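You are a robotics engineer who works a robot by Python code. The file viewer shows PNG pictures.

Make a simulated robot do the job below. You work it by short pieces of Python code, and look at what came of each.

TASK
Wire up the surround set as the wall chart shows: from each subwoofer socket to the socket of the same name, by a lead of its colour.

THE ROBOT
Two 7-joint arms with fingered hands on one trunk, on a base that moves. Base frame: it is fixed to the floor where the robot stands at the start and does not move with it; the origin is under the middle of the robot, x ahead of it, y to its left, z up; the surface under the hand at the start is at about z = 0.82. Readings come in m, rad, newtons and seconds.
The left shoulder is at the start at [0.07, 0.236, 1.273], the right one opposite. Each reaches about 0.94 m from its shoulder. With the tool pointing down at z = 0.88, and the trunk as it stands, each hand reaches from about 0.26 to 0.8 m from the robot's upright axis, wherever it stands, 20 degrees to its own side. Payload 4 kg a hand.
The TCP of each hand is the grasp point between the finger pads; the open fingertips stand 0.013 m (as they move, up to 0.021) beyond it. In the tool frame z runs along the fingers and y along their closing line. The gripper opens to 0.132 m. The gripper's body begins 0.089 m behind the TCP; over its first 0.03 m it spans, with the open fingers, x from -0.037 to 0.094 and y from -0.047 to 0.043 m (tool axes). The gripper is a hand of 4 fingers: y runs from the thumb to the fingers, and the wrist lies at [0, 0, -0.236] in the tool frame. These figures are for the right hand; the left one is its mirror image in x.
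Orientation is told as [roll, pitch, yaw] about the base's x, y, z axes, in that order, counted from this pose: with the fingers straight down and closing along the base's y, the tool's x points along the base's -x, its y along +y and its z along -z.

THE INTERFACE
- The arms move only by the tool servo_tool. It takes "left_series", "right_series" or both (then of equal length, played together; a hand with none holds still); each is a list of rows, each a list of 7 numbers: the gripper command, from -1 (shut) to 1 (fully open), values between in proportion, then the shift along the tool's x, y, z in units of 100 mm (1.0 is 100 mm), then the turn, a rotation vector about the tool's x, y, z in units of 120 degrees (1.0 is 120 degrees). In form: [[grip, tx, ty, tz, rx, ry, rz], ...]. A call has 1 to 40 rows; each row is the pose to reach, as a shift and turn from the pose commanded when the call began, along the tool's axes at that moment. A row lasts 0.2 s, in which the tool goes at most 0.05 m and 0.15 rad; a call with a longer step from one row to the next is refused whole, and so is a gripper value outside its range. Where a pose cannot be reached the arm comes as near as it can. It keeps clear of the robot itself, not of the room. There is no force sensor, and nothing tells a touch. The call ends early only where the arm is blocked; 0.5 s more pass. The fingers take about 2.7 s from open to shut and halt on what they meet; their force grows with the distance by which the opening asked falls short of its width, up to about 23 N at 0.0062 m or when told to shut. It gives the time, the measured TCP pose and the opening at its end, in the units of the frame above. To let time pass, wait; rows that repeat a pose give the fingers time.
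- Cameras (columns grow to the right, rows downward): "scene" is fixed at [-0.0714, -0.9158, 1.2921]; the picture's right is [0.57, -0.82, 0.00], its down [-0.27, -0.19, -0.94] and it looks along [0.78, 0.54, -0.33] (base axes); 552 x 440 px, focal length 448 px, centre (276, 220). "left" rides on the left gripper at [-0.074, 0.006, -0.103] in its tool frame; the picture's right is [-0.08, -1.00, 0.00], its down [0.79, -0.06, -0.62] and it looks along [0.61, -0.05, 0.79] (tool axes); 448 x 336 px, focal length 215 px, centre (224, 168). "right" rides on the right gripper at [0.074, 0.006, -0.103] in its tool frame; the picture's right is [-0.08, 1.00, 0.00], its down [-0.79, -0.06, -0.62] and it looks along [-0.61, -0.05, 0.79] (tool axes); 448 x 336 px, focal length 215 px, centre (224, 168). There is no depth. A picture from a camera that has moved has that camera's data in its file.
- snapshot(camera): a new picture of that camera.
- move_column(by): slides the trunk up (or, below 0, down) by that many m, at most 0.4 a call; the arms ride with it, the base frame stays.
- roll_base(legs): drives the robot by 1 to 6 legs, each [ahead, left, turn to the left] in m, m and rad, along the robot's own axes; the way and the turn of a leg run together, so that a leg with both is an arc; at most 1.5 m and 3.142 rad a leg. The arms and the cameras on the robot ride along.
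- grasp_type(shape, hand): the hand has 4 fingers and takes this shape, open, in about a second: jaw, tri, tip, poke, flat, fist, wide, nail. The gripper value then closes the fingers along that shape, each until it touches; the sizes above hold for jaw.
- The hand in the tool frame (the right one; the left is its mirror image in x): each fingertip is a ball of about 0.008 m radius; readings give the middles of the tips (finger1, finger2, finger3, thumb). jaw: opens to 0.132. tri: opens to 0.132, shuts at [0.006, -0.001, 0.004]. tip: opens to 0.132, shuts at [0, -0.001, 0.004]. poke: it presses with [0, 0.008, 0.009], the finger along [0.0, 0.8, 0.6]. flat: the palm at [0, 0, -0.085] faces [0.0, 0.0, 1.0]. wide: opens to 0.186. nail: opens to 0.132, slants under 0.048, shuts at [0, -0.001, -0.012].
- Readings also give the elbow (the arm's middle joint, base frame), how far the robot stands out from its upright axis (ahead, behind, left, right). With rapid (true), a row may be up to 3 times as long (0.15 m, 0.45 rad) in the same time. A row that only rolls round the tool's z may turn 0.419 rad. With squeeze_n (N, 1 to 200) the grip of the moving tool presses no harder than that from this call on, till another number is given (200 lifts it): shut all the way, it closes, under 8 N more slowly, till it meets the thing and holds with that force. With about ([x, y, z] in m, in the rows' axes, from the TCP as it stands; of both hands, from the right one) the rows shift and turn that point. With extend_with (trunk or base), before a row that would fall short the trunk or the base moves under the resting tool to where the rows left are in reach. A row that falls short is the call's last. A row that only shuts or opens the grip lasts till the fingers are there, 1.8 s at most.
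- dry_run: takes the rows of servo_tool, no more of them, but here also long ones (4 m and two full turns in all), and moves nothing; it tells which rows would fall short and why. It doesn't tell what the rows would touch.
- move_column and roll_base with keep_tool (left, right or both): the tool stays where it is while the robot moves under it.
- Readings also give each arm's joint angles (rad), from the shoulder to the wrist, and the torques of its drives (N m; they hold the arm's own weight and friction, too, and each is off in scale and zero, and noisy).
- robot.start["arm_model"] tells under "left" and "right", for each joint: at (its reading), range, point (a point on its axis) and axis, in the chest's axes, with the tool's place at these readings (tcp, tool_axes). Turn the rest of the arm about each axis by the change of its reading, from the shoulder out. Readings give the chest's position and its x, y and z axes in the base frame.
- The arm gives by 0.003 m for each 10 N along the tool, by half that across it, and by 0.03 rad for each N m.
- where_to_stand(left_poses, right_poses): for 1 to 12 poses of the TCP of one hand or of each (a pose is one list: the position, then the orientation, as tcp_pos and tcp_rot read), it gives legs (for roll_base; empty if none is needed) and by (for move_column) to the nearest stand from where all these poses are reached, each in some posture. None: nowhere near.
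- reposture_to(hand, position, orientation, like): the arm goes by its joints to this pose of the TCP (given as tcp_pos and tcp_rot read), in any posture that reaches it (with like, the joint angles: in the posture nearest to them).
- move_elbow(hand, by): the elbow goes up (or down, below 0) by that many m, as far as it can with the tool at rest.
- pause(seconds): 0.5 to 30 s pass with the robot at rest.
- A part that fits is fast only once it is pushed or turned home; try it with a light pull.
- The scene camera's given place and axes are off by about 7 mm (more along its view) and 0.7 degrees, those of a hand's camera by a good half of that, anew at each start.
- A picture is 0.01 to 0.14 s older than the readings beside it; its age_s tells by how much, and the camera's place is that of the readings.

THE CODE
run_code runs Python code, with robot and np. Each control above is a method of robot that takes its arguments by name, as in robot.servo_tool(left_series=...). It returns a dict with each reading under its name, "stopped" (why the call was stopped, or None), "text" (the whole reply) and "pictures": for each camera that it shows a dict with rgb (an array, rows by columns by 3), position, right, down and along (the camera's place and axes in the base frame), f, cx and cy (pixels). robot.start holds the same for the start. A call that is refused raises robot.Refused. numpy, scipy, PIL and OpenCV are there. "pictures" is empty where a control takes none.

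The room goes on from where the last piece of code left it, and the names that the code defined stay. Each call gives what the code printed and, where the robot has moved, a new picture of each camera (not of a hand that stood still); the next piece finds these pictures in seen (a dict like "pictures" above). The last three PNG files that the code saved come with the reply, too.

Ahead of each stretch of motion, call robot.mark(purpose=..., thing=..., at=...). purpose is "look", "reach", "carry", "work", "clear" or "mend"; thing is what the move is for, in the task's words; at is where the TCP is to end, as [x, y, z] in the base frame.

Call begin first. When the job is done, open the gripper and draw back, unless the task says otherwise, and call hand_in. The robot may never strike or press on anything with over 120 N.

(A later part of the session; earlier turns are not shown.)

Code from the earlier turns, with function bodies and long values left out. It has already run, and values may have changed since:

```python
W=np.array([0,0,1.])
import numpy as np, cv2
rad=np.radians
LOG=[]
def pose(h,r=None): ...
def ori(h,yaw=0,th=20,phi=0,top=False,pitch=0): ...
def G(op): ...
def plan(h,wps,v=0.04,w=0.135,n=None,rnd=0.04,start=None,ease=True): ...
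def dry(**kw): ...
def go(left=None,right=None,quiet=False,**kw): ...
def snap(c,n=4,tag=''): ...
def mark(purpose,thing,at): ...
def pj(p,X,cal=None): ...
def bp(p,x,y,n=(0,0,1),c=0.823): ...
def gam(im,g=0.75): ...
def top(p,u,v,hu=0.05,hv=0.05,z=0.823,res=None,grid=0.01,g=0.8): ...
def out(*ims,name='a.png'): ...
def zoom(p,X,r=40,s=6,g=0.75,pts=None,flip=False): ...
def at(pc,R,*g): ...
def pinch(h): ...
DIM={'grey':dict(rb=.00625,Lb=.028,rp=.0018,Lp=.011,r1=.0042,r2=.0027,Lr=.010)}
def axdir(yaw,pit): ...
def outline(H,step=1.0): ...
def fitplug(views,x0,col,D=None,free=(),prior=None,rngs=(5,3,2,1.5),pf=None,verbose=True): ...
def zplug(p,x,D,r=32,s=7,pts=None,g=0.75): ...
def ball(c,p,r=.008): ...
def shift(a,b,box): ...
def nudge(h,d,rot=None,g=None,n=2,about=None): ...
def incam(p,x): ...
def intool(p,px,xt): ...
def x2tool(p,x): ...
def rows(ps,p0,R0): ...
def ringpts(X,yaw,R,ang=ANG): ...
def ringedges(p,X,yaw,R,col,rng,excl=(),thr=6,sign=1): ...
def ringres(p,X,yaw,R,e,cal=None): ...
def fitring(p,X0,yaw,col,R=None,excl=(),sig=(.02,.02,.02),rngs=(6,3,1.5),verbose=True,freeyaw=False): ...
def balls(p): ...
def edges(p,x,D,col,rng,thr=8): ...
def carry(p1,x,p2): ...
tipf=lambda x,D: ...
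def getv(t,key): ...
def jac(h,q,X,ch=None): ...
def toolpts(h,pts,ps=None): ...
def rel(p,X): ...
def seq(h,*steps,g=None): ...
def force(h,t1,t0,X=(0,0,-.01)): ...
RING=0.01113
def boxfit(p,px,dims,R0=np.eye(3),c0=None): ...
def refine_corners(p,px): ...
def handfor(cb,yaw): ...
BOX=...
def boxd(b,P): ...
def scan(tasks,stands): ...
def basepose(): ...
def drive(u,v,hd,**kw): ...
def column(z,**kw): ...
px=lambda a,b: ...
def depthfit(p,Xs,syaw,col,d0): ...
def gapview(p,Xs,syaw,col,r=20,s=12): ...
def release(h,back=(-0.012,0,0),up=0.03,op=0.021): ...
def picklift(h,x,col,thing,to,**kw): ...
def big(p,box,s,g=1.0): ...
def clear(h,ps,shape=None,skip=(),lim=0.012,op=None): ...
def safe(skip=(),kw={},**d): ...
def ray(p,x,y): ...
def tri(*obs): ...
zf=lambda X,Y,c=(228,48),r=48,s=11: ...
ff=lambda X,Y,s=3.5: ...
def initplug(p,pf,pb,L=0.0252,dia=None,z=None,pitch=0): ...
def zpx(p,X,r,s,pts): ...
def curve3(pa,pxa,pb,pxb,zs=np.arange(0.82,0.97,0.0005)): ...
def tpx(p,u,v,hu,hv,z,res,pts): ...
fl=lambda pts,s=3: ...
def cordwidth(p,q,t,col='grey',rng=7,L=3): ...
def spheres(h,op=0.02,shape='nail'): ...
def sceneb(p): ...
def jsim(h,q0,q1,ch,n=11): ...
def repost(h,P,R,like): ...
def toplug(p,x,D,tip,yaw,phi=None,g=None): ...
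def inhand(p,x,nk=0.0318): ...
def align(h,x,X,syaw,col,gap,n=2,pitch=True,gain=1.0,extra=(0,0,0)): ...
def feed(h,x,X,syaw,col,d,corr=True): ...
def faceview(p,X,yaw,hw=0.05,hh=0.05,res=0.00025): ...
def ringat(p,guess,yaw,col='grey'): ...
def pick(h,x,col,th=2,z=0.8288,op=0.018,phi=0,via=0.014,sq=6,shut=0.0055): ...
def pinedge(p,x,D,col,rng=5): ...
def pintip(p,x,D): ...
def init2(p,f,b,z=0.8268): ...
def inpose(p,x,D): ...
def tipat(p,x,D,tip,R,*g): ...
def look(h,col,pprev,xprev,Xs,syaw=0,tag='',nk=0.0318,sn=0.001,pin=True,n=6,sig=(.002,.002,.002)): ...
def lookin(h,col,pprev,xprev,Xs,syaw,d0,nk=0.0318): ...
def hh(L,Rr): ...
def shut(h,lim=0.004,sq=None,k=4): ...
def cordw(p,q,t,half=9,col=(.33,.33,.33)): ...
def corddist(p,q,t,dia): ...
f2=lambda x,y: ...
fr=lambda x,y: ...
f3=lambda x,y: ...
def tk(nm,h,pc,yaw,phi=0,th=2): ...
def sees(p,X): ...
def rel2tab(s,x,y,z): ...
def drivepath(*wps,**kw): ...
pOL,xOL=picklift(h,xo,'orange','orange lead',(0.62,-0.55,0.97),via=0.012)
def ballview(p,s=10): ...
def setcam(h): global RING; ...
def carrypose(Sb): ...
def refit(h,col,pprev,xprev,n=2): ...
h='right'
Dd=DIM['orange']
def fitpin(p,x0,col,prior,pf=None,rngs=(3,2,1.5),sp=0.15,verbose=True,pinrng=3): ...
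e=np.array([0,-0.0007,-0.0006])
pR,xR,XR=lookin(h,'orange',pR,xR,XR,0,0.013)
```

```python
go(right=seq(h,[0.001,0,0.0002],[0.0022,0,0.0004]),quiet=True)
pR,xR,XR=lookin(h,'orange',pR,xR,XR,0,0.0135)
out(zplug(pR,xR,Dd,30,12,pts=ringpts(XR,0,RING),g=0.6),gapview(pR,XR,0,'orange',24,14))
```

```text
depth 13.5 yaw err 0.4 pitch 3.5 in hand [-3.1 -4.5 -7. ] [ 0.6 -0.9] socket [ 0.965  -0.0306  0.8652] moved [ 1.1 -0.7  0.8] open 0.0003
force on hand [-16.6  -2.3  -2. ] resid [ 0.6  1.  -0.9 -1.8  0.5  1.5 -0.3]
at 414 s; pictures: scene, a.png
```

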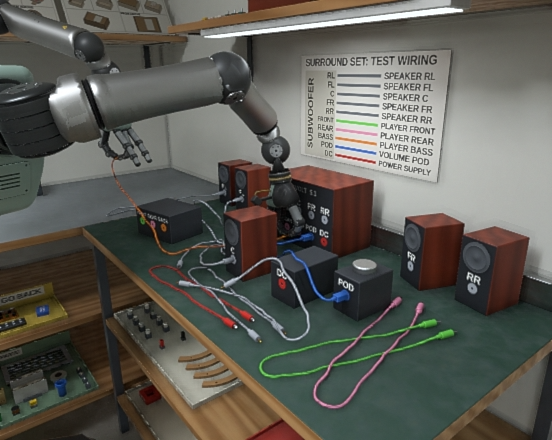

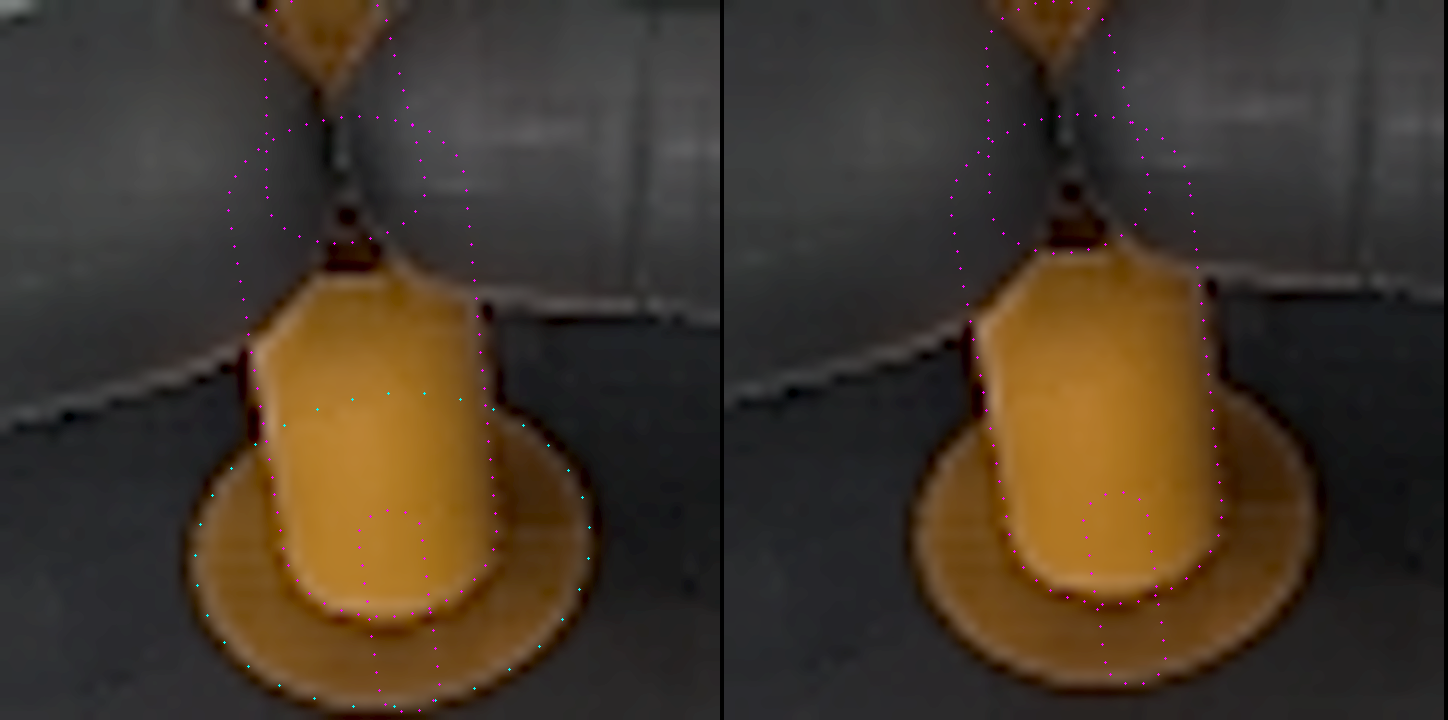

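```python
go(right=seq(h,[0.0008,0,0.0005],[0.0016,0,0.001]),quiet=True)
pR,xR,XR=lookin(h,'orange',pR,xR,XR,0,0.0138)
out(zplug(pR,xR,Dd,30,12,pts=ringpts(XR,0,RING),g=0.6),gapview(pR,XR,0,'orange',24,14))
```

```text
depth 13.6 yaw err 0.7 pitch 3.1 in hand [-3.1 -4.6 -6.9] [ 0.9 -0.7] socket [ 0.965  -0.0307  0.865 ] moved [ 0.1 -0.  -0.2] open 0.0003
force on hand [-20.2  -1.8  -3.2] resid [ 0.3  0.6 -0.3 -1.   0.2  0.8 -0.3]
at 414 s; pictures: scene, a.png
```

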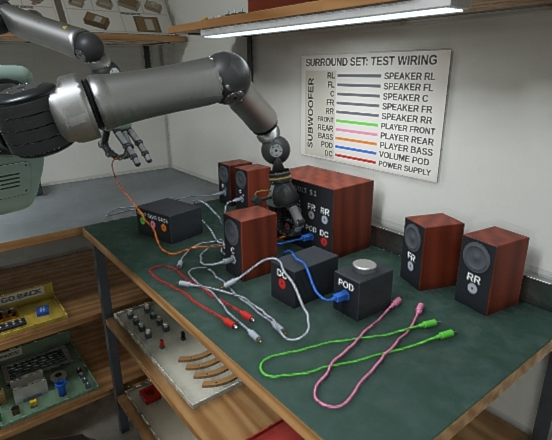

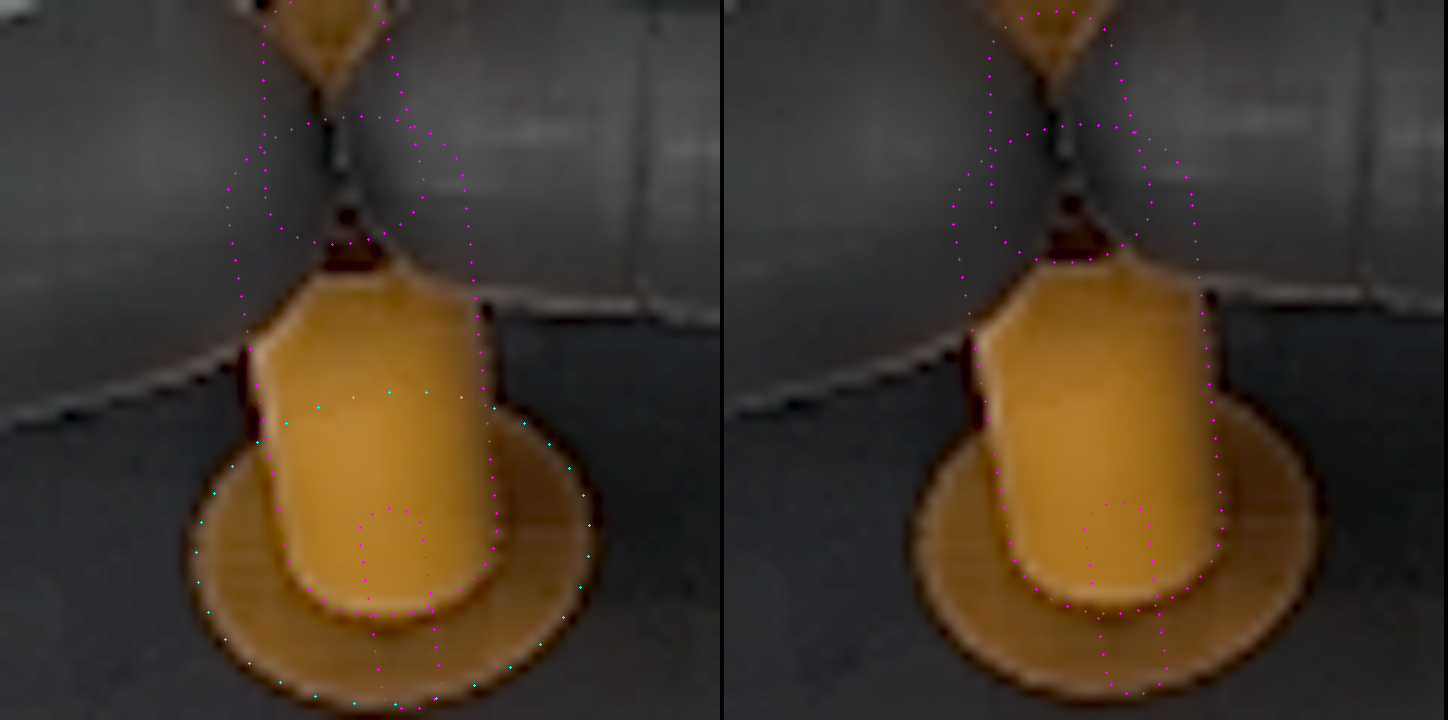

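```python
go(right=seq(h,[-0.004,0,-0.0005],[-0.008,0,-0.001],[-0.0097,0,-0.001]),quiet=True)
pR,xR,XR=lookin(h,'orange',pR,xR,XR,0,0.0138);depthfit(pR,XR,0,'orange',0.0138)
out(gapview(pR,XR,0,'orange',24,14))
```

```text
depth 13.6 yaw err -1.5 pitch 2.1 in hand [-1.3 -2.  -8.9] [-1.1  0.6] socket [ 0.963  -0.0298  0.8665] moved [-2.   0.9  1.4] open 0.0003
force on hand [-0.2 -1.7 -1. ] resid [ 0.6 -0.5 -1.  -0.   0.2  0.2 -0. ]
depth mm 13.5 of 14.0 yaw,pitch [-1.8  0.8]
at 415 s; pictures: scene, a.png
```

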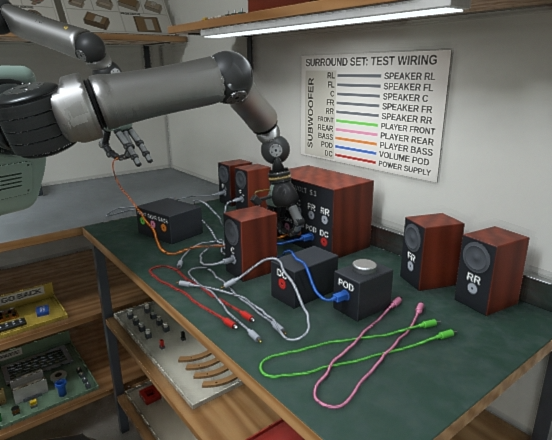

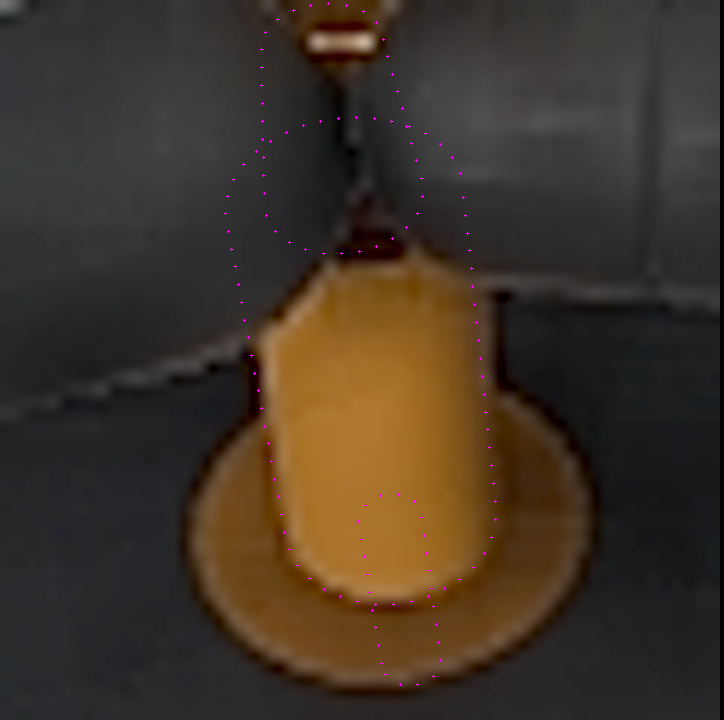

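```python
go(right=seq(h,[-0.0017,0,0]),quiet=True)
pR,xR,XR=lookin(h,'orange',pR,xR,XR,0,0.0138);depthfit(pR,XR,0,'orange',0.0138)
pl=snap('left',8);sb=sceneb(snap('scene',8))
out(gapview(pR,XR,0,'orange',24,10),zoom(sb,[0.72,0.2,0.86],r=55,s=6));out(top(pl,0.74,0.27,0.14,0.16,z=0.9043,res=0.0004,grid=0.02),name='b.png')
```

```text
depth 13.7 yaw err -1.4 pitch 1.4 in hand [-2.5 -2.  -7. ] [-0.9  1.2] socket [ 0.9638 -0.0301  0.8647] moved [ 0.8 -0.3 -1.8] open 0.0003
force on hand [ 3.4 -2.1 -2.1] resid [ 0.4 -0.1 -0.6 -0.2  0.1  0.2 -0.3]
depth mm 13.7 of 14.0 yaw,pitch [-1.3  0.8]
at 416 s; pictures: scene, a.png, b.png
```

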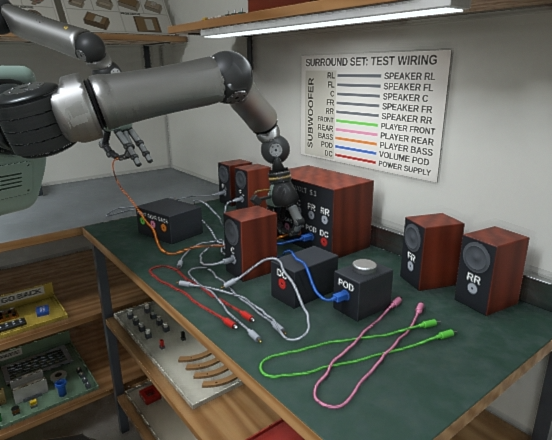

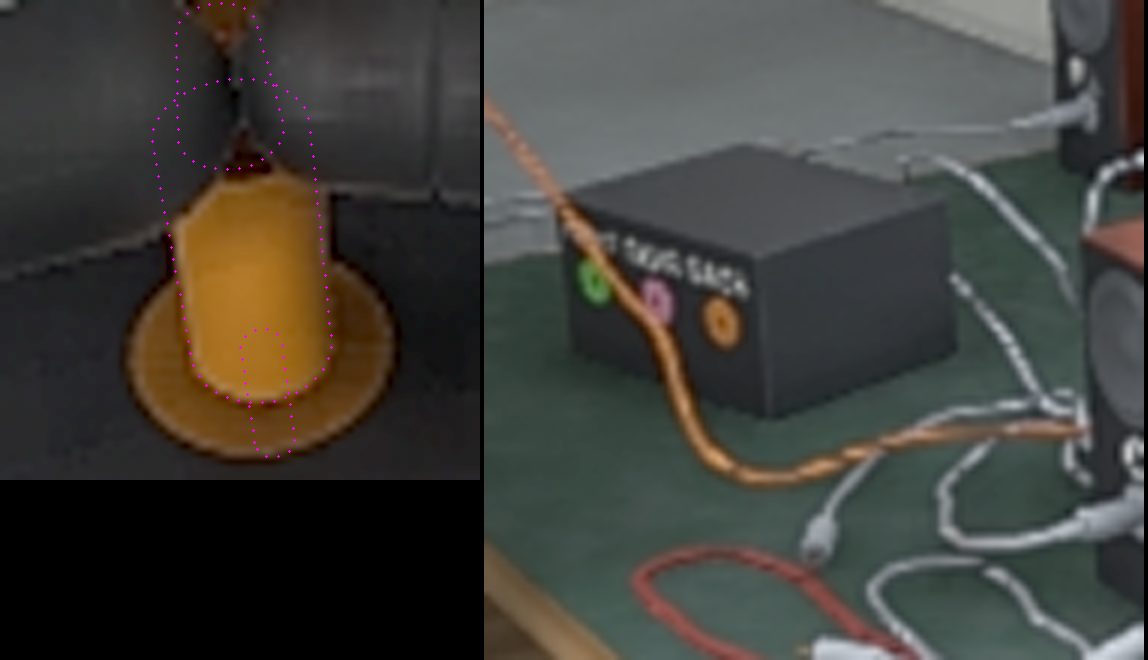

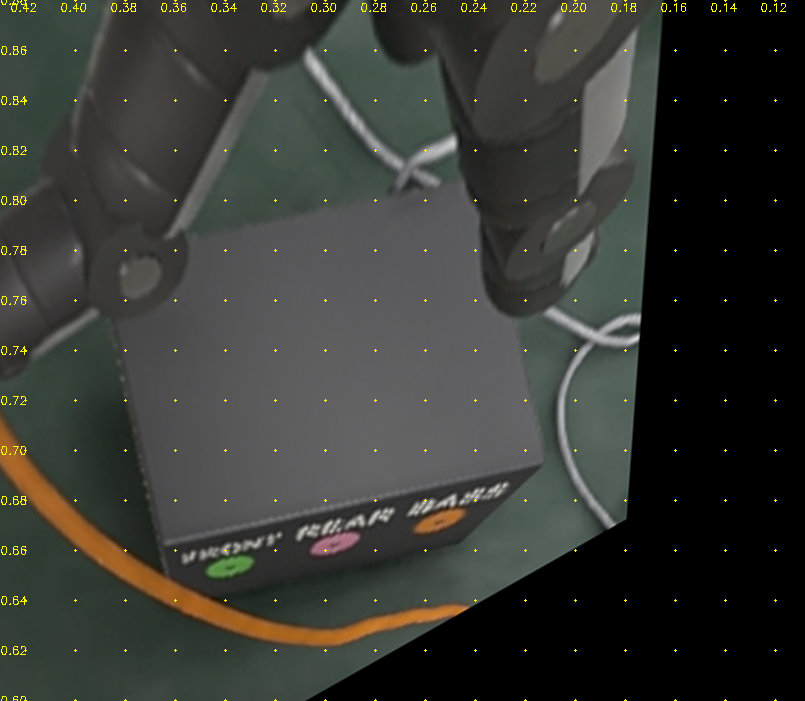

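```python
PY=rad(11.5);pa=axdir(PY,0);plv=np.array([-pa[1],pa[0],0])
BOX['player']=(0.738,0.301,0.12,0.156,0.084,11.5)
SP=np.array([0.0233,0.1015,-0.0114])
def stoppose(Xf,back,z=None,g=None):
    "right hand with its near spare fingertip 'back' behind the face point Xf"
    R=ori('right',np.degrees(PY),-5,0);c=np.array(Xf)+pa*(0.008+back);c[2]=z or Xf[2];return (c-R@SP,R,G(0.02))
pOL,xOL=refit('left','orange',pOL,xOL,4)
XPB=np.array([0.686,0.251,0.862]);Xf=XPB+pa*0.12
h='right';P,R=pose(h);pc=pinch(h)
Rr=[(P,R,G(0.02))]+plan(h,[(P-R[:,2]*0.035+[-0.004,0,0],R,G(0.02)),at((0.895,0.06,0.96),ori(h,6,0,4),G(0.02)),stoppose(Xf,0.014,0.945)],v=0.03,rnd=0.03)
Rr=[(p,R_,G(0.02)) for p,R_,g in Rr]
Pt=toplug(pOL,xOL,DIM['orange'],XPB-pa*0.016,11.5,8)
L=plan('left',[at((0.598,0.365,0.94),ori('left',20,2,4)),(Pt[0]+[-0.012,0.045,0.022],Pt[1]),Pt],v=0.024,rnd=0.04)
L=[pose('left')+(-1.0,)]*2+L
hh(L,Rr)
mark('carry','orange lead, plug to the player BASS socket',Pt[0])
safe(left=L,right=Rr,skip=('sub',))
setcam('left');pL,xL,XL=look('left','orange',pOL,xOL,XPB,PY,sig=(.005,.005,.005),n=10)
pr=snap('right',8)
out(zplug(pL,xL,DIM['orange'],40,8,pts=ringpts(XL,PY,RING)),cv2.resize(gam(pL['rgb'])[::-1,::-1],None,fx=1.9,fy=1.9))
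out(cv2.resize(gam(pr['rgb'])[::-1,::-1],None,fx=1.9,fy=1.9),top(pr,0.80,0.27,0.06,0.06,z=0.9043,res=0.0002,grid=0.01),name='b.png')
```

```text
plug front [0.665  0.3996 1.0491] yaw,pitch [26.2 -3. ] sd mm [0.59 0.35 0.58] [0.6 1.8] n [57] mad [0.1] {}
in hand [ 0.9 -3.5 -8.7] [-1.   4.8]
hands apart 0.146 at row 14 (housing-cam)
left 15 rows; near: 
right 12 rows; near: 
t 419.6 rows 15 err mm [ 0.1 -0.8  1.1] deg [ 0.04 -0.31 -0.02]
left tcp [0.6263 0.2333 0.8549] z [ 0.115 -0.119 -0.986] y [ 0.179 -0.974  0.138] open 0.0001 q [ 1.92  0.07 -2.09  1.99 -0.87  0.01  1.74] elbow [0.53 0.5  1.32]
t 419.6 rows 15 err mm [-1.   2.4  1.8] deg [-0.02  0.97 -0.19]
right tcp [0.8662 0.1867 0.9334] z [-0.102 -0.017 -0.995] y [-0.196  0.981  0.003] open 0.0206 q [ 1.9   0.29 -2.13  1.17 -1.32  0.55  0.95] elbow [ 0.69 -0.01  1.31]
plug front [0.6551 0.2436 0.8617] yaw,pitch [10.3 -2.7] sd mm [0.74 0.17 0.5 ] [0.6 0.7] n [51] mad [0.12] {}
  body only: pitch -4.8 z 0.8613; pin edge strength 23
ring [0.6857 0.2511 0.8621] yaw 11.5 sd mm [3.78 0.39 2.19] n 14 mad 0.21
tip-socket mm (along,left,up) [-17.5  -1.5  -1. ] yaw err -1.2 in hand [-0.7 -3.8 -9. ] [-0.3  7.9]
at 420 s; pictures: scene, right, left, a.png, b.png
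```

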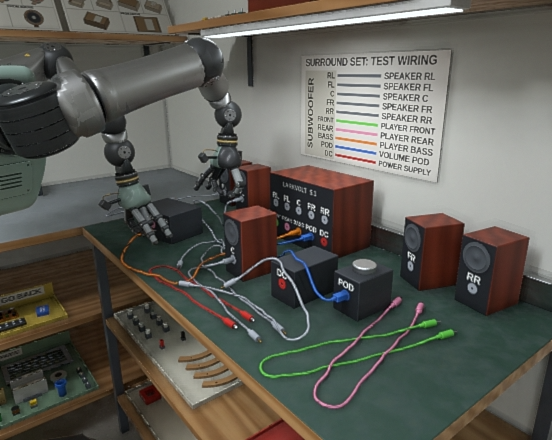

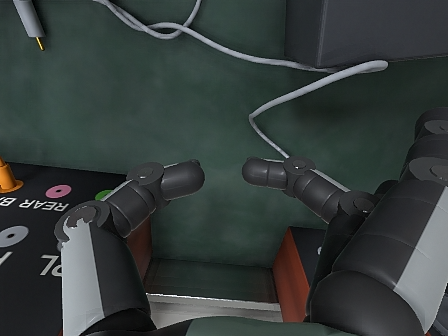

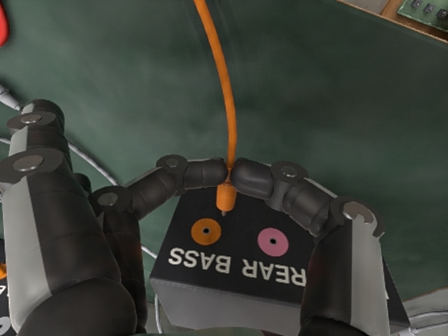

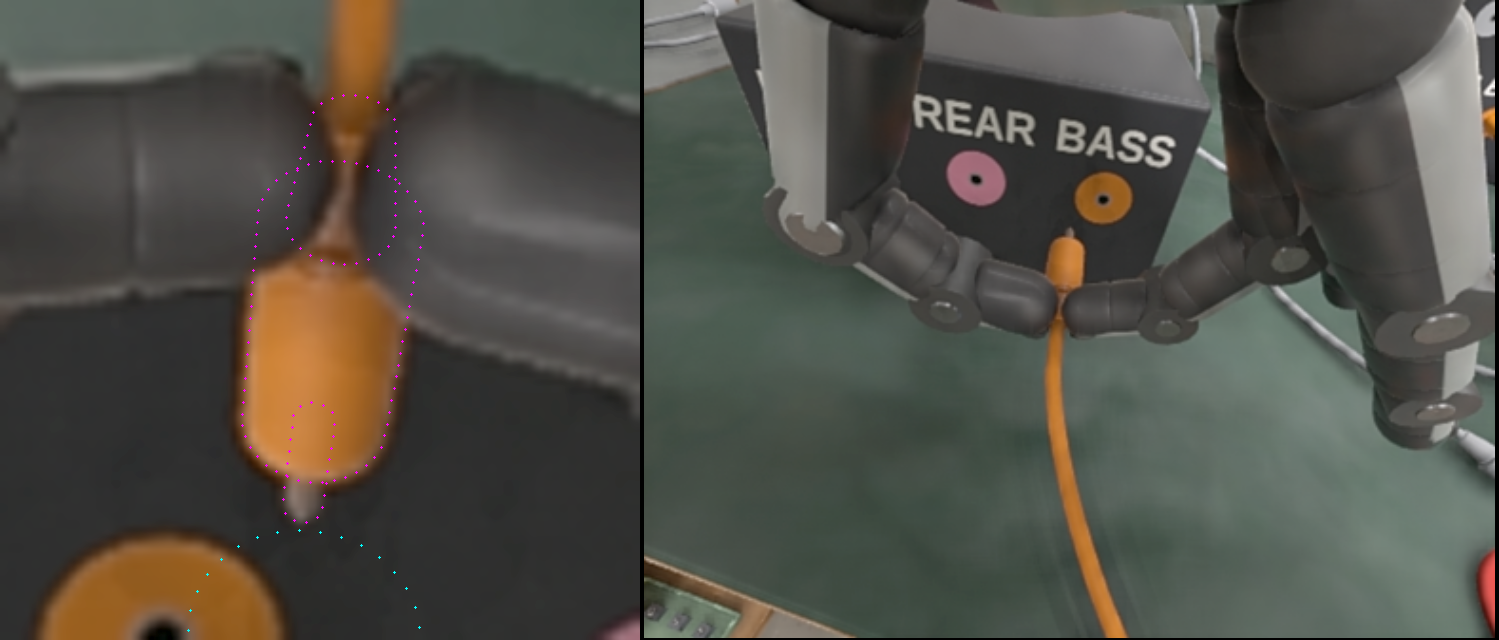

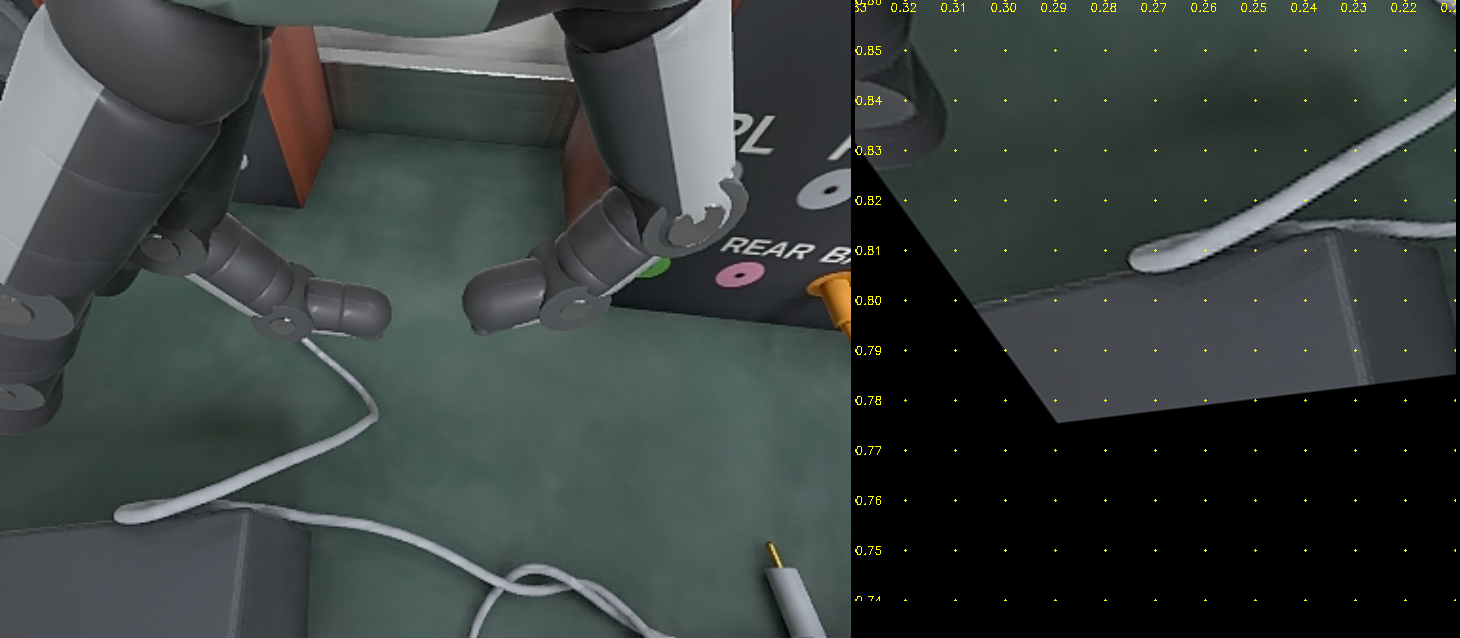

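```python
setcam('left');pL=snap('left',16)
g1=bp(pL,206.3,230.8,n=pa,c=XPB@pa);g2=bp(pL,273,241.5,n=pa,c=XPB@pa);print(g1,g2)
X1,e1=fitring(pL,g1,PY,'orange',sig=(.01,.01,.01));X2,e2=fitring(pL,g2,PY,'pink',sig=(.01,.01,.01))
print('yaw from rings',np.degrees(np.arctan2(-(X2-X1)[0],(X2-X1)[1])),np.linalg.norm(X2-X1))
zz=(X1[2]+X2[2])/2;a1=bp(pL,*pj(pL,X1),c=zz);a2=bp(pL,*pj(pL,X2),c=zz);print('level',a1,a2,np.degrees(np.arctan2(-(a2-a1)[0],(a2-a1)[1])))
out(top(pL,0.70,0.27,0.05,0.08,z=0.9043,res=0.0002,grid=0.01));out(top(pL,0.68,0.25,0.05,0.08,z=0.8203,res=0.0002,grid=0.01),name='b.png')
```

```text
[0.6885 0.2387 0.8657] [0.6785 0.2878 0.8654]
ring [0.6862 0.238  0.8669] yaw 11.5 sd mm [0.5  0.07 0.29] n 72 mad 0.05
ring [0.6756 0.2861 0.8669] yaw 11.5 sd mm [0.47 0.22 0.29] n 72 mad 0.07
yaw from rings 12.456811346603173 0.049202011585123065
level [0.6862 0.238  0.8669] [0.6757 0.2861 0.8669] 12.32152036973068
at 420 s; pictures: a.png, b.png
```

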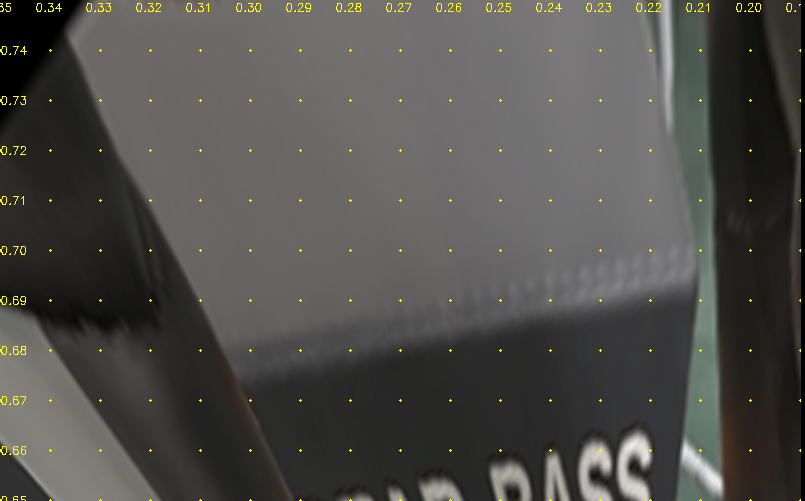

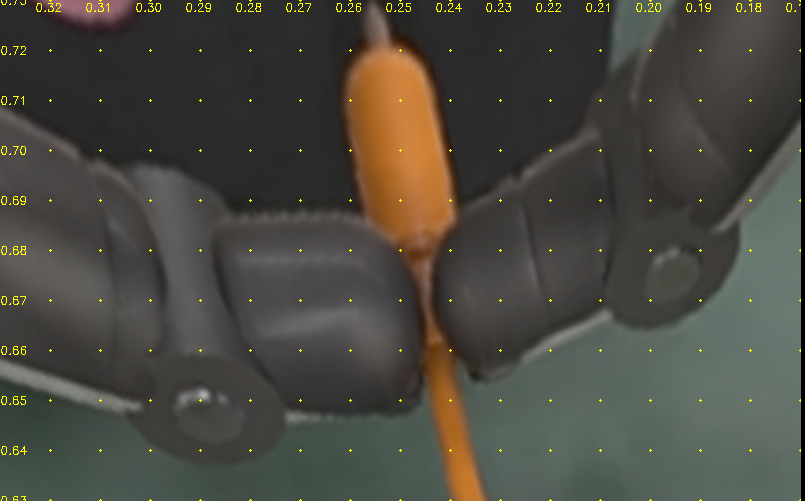

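```python
PY=rad(12.1);pa=axdir(PY,0);plv=np.array([-pa[1],pa[0],0]);BOX['player']=(0.7385,0.2995,0.122,0.156,0.084,12.1)
pL,xL,XL=look('left','orange',pOL,xOL,X1,PY,n=12)
Xf=np.array([0.8075,0.2655,0.862])
Rr=plan('right',[stoppose(Xf,0.007,0.90),stoppose(Xf,0.006,0.864),stoppose(Xf,-0.001,0.862)],v=0.016,rnd=0.008)
def alignrows(h,x,X,syaw,col,gap,n=3,pitch=True,extra=(0,0,0),gain=1.0):
    D=DIM[col];a=axdir(syaw,0);l=np.array([-a[1],a[0],0]);t=tipf(x,D);d=X-a*gap-t+np.array(extra)
    rot=np.degrees(W*(syaw-x[3])+(l*x[4] if pitch else 0))*gain;print('align mm',(d*1e3).round(1),'deg',rot.round(1));return nudge(h,d,rot,n=n,about=t)
L=alignrows('left',xL,XL,PY,'orange',0.006,n=5)
hh(L,Rr);clear('right',Rr);clear('left',L);TR0=LOG[-1]
t=dry(left=L,right=Rr);print(t[:60])
```

```text
plug front [0.6551 0.2436 0.8618] yaw,pitch [10.2 -2.6] sd mm [0.74 0.17 0.5 ] [0.7 0.7] n [50] mad [0.12] {}
  body only: pitch -4.5 z 0.8614; pin edge strength 24
ring [0.6861 0.238  0.8669] yaw 12.1 sd mm [0.48 0.07 0.27] n 72 mad 0.05
tip-socket mm (along,left,up) [-15.2  11.5  -5.8] yaw err -1.9 in hand [-0.7 -3.8 -9. ] [-0.2  7.9]
align mm [11.4 -9.3  5.8] deg [ 0.5 -2.6  1.9]
hands apart 0.102 at row 7 (spare-cam)
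right 8 rows; near: player-spare -1mm@7
left 5 rows; near: 
every row is in reach
left fingertips at the last pose, as n
at 420 s; pictures: scene
```

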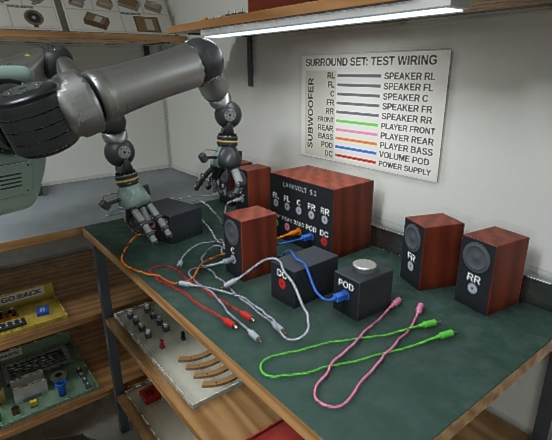

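```python
mark('work','orange plug into the player BASS socket, the player steadied from behind',pose('left')[0]+[0.04,0,0.006])
go(left=L,right=Rr,quiet=True);T0=LOG[-1];TR0=LOG[-1]
pL,xL,XL2=look('left','orange',pL,xL,XL,PY,n=12);print('socket moved',((XL2-XL)*1e3).round(1));XL=XL2
pr=snap('right',8)
out(zplug(pL,xL,DIM['orange'],34,10,pts=ringpts(XL,PY,RING),g=0.6),big(pr,(250,0,448,200),3.4,0.8).copy())
```

```text
plug front [0.6676 0.2341 0.8673] yaw,pitch [12.   3.6] sd mm [0.76 0.18 0.46] [0.8 0.8] n [55] mad [0.11] {}
  body only: pitch -0.5 z 0.8664; pin edge strength 25
ring [0.6873 0.238  0.8668] yaw 12.1 sd mm [0.53 0.11 0.3 ] n 57 mad 0.05
tip-socket mm (along,left,up) [-6.1  0.3  1.3] yaw err -0.1 in hand [ 0.4 -2.4 -8.1] [0.2 4.3]
socket moved [ 1.1 -0.  -0.1]
at 422 s; pictures: scene, right, left, a.png
```

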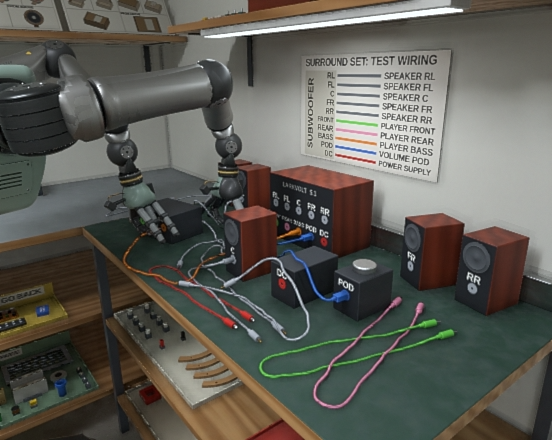

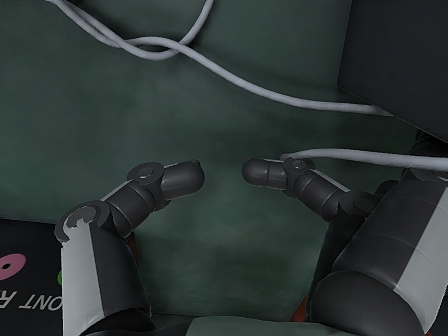

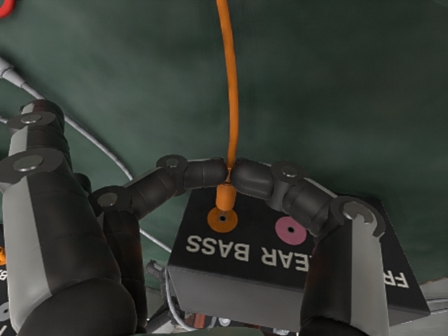

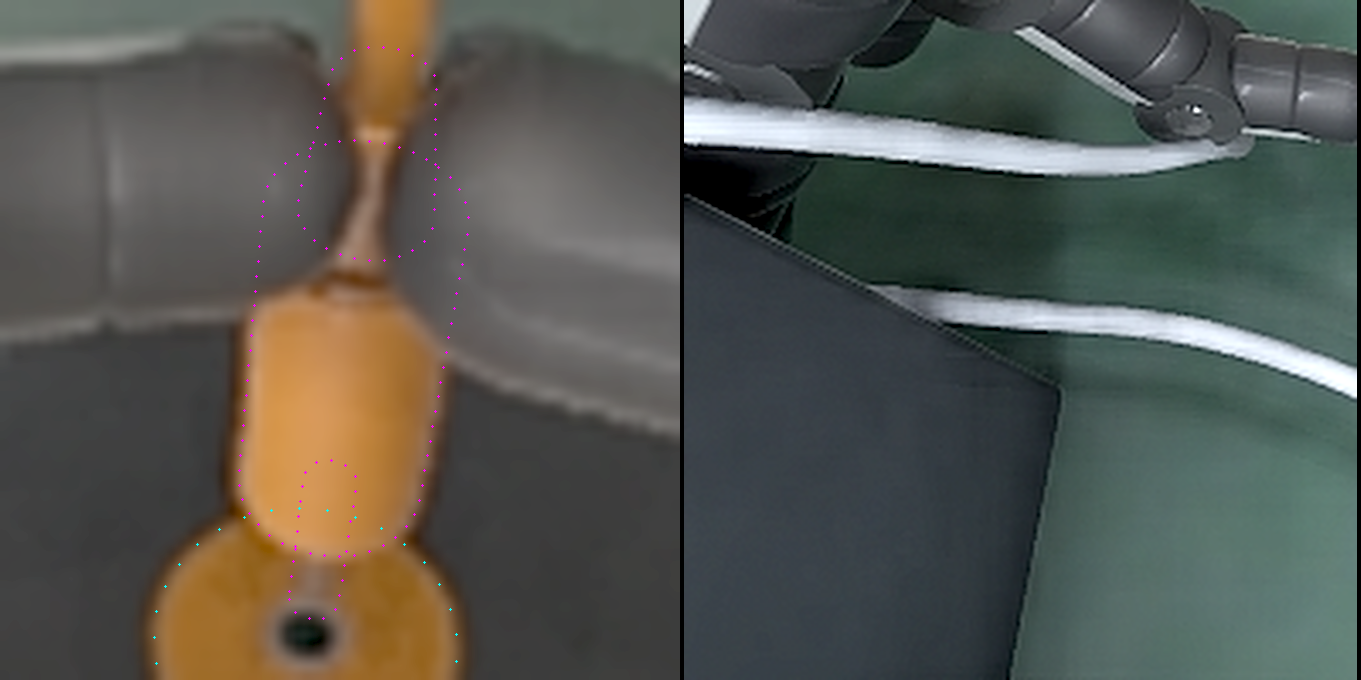

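```python
h='left';e=-plv*0.0003
go(left=seq(h,e+pa*0.003,e+pa*0.007,e+pa*0.011),quiet=True)
pL,xL,XL=lookin(h,'orange',pL,xL,XL,PY,0.005);force('right',LOG[-1],TR0,(0.023,0.1,-0.011))
out(zplug(pL,xL,DIM['orange'],30,12,pts=ringpts(XL,PY,RING),g=0.6))
```

```text
depth 4.0 yaw err -0.3 pitch 3.0 in hand [ 0.6 -4.3 -8.2] [0.3 4.9] socket [0.6874 0.2385 0.8672] moved [0.1 0.5 0.4] open 0.0001
force on hand [-2.9 -0.5 -0.2] resid [ 0.2 -2.1  0.2 -0.2 -0.6 -0.2 -0.2]
force on hand [0.3 0.  1.6] resid [ 0.1 -0.2 -0.6 -0.5  0.2  0.3 -0.2]
at 422 s; pictures: scene, left, a.png
```

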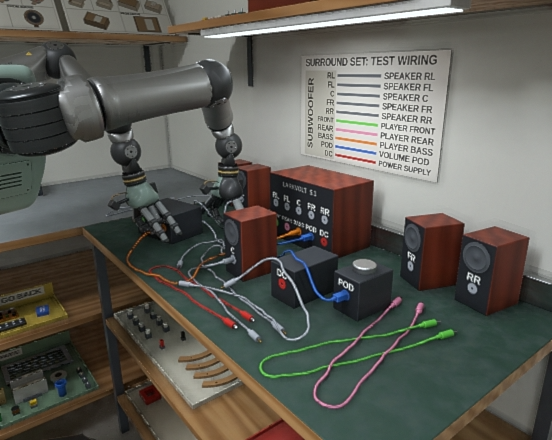

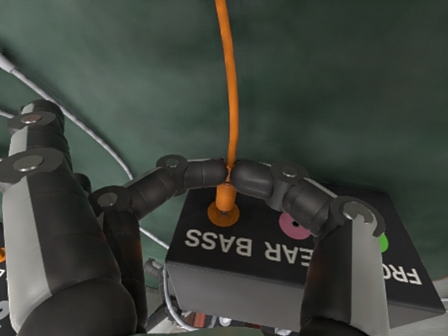

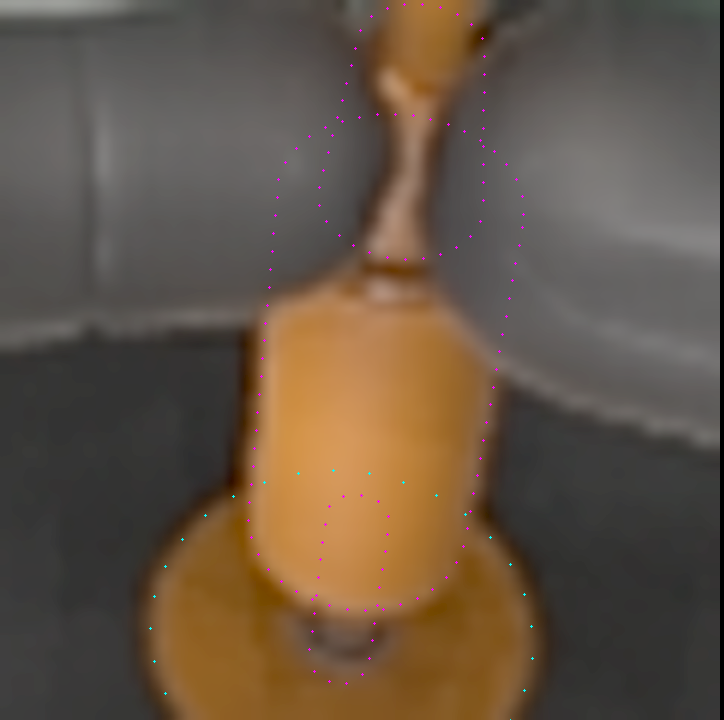

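```python
go(left=seq(h,pa*0.004,pa*0.008,pa*0.012),quiet=True)
pL,xL,XL=lookin(h,'orange',pL,xL,XL+pa*0.003,PY,0.009);force('right',LOG[-1],TR0,(0.023,0.1,-0.011))
out(zplug(pL,xL,DIM['orange'],30,12,pts=ringpts(XL,PY,RING),g=0.6))
```

```text
depth 9.5 yaw err -0.2 pitch 4.9 in hand [-0.4 -2.3 -8. ] [0.4 2.5] socket [0.6902 0.2376 0.8675] moved [-0.2 -1.5  0.3] open 0.0001
force on hand [-9.5 -2.6 -2. ] resid [ 0.1 -1.2 -0.   0.8 -0.2 -0.7  0.3]
force on hand [2.1 1.2 1.1] resid [ 0.2 -0.8 -0.2 -0.2 -0.2  0.1  0.2]
at 423 s; pictures: scene, left, a.png
```

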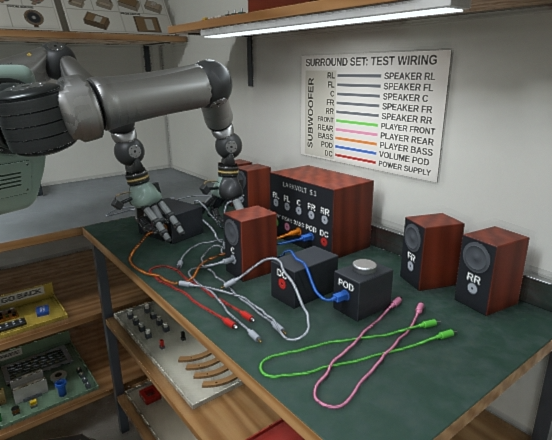

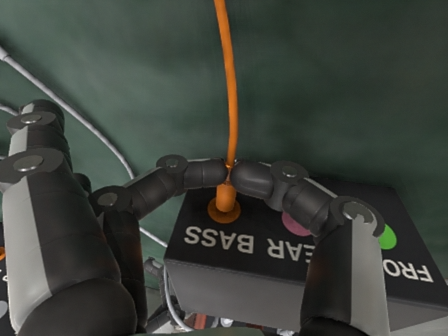

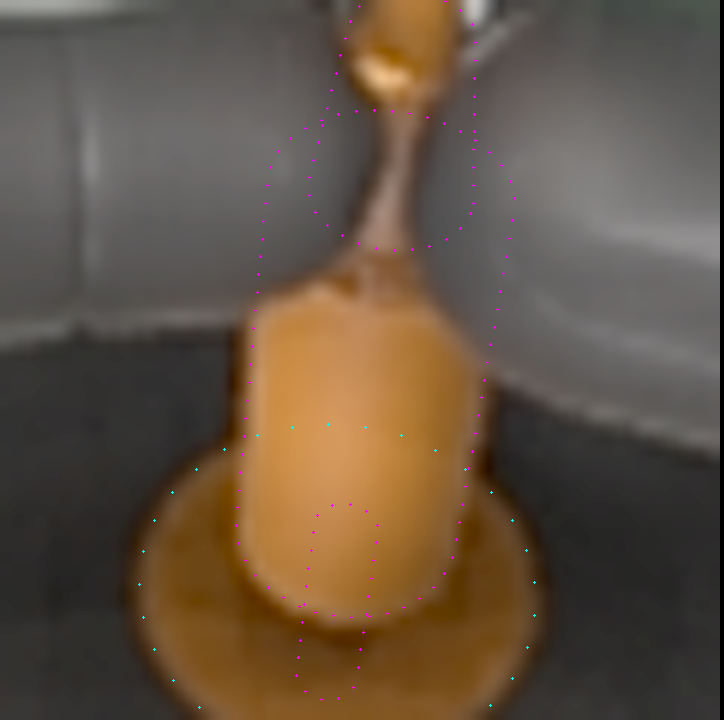

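```python
go(left=seq(h,pa*0.003,pa*0.006,pa*0.009),quiet=True)
pL,xL,XL=lookin(h,'orange',pL,xL,XL+pa*0.002,PY,0.013);force('right',LOG[-1],TR0,(0.023,0.1,-0.011))
out(zplug(pL,xL,DIM['orange'],30,12,pts=ringpts(XL,PY,RING),g=0.6),gapview(pL,XL,PY,'orange',24,14))
```

```text
depth 12.3 yaw err -0.8 pitch 5.0 in hand [-1.1 -2.7 -7.9] [0.9 2.4] socket [0.6935 0.2366 0.8672] moved [ 1.4 -1.4 -0.3] open 0.0001
force on hand [-13.9  -4.4  -0.8] resid [ 0.3 -0.8 -0.1 -0.2 -0.4  0.1 -1.4]
force on hand [5.1 2.  1.4] resid [-0.4  1.1 -0.2 -0.1  0.6  0.1 -0.6]
at 424 s; pictures: scene, left, a.png
```

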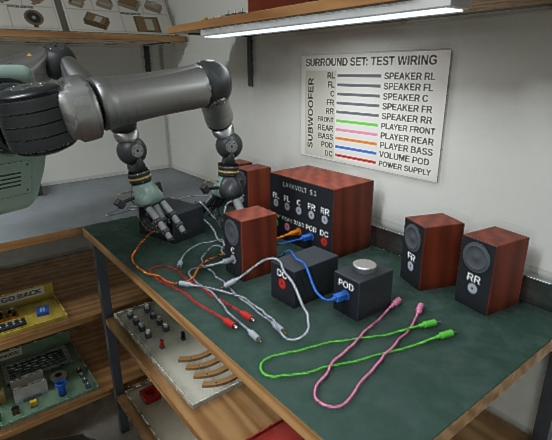

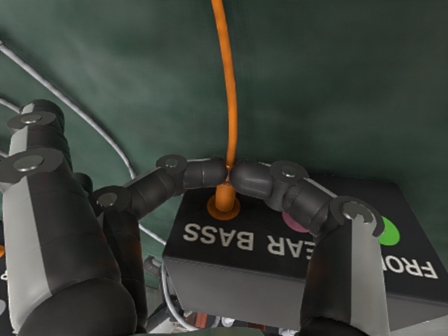

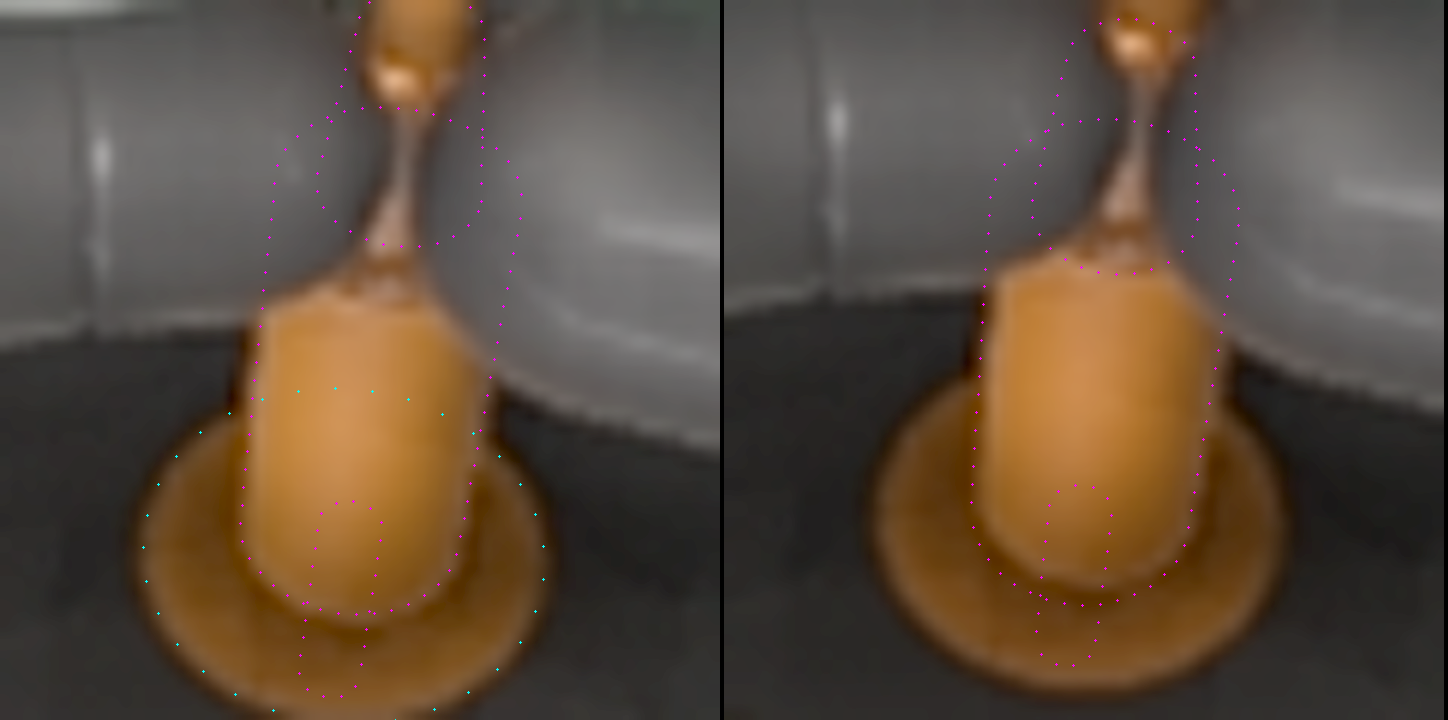

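```python
def faceyaw(p,X,yaw,offs):
    "angle of the face from other rings at known sideways offsets"
    l=np.array([-np.sin(yaw),np.cos(yaw),0]);o=[]
    for d,col in offs:
        try:
            Y,e=fitring(p,X+l*d,yaw,col,excl=balls(p),sig=(.006,.006,.003),verbose=False);Y=bp(p,*pj(p,Y),c=X[2]);o.append((round(float(np.degrees(np.arctan2(-(Y-X)[0]*np.sign(d),(Y-X)[1]*np.sign(d)))),1),len(e)))
        except Exception as ex: o.append(None)
    return o
print(faceyaw(pL,XL,PY,[(0.1,'green')]))
go(left=seq(h,pa*0.0022,pa*0.0045),quiet=True)
pL,xL,XL=lookin(h,'orange',pL,xL,XL+pa*0.001,PY,0.0135);force('right',LOG[-1],TR0,(0.023,0.1,-0.011));print(faceyaw(pL,XL,PY,[(0.1,'green')]))
out(zplug(pL,xL,DIM['orange'],30,12,pts=ringpts(XL,PY,RING),g=0.6),gapview(pL,XL,PY,'orange',24,14))
```

```text
[(13.8, 35)]
depth 13.4 yaw err -0.3 pitch 5.6 in hand [-1.  -2.3 -7.8] [0.6 1.6] socket [0.6958 0.2366 0.8666] moved [ 1.3 -0.3 -0.6] open 0.0001
force on hand [-15.7  -4.9  -0.9] resid [ 1.  -1.3 -0.7  0.8 -0.2 -0.4 -1.4]
force on hand [7.5 2.7 0.3] resid [-0.2  0.3  0.2  0.   0.2 -0.2 -0.4]
[(13.8, 38)]
at 425 s; pictures: scene, left, a.png
```

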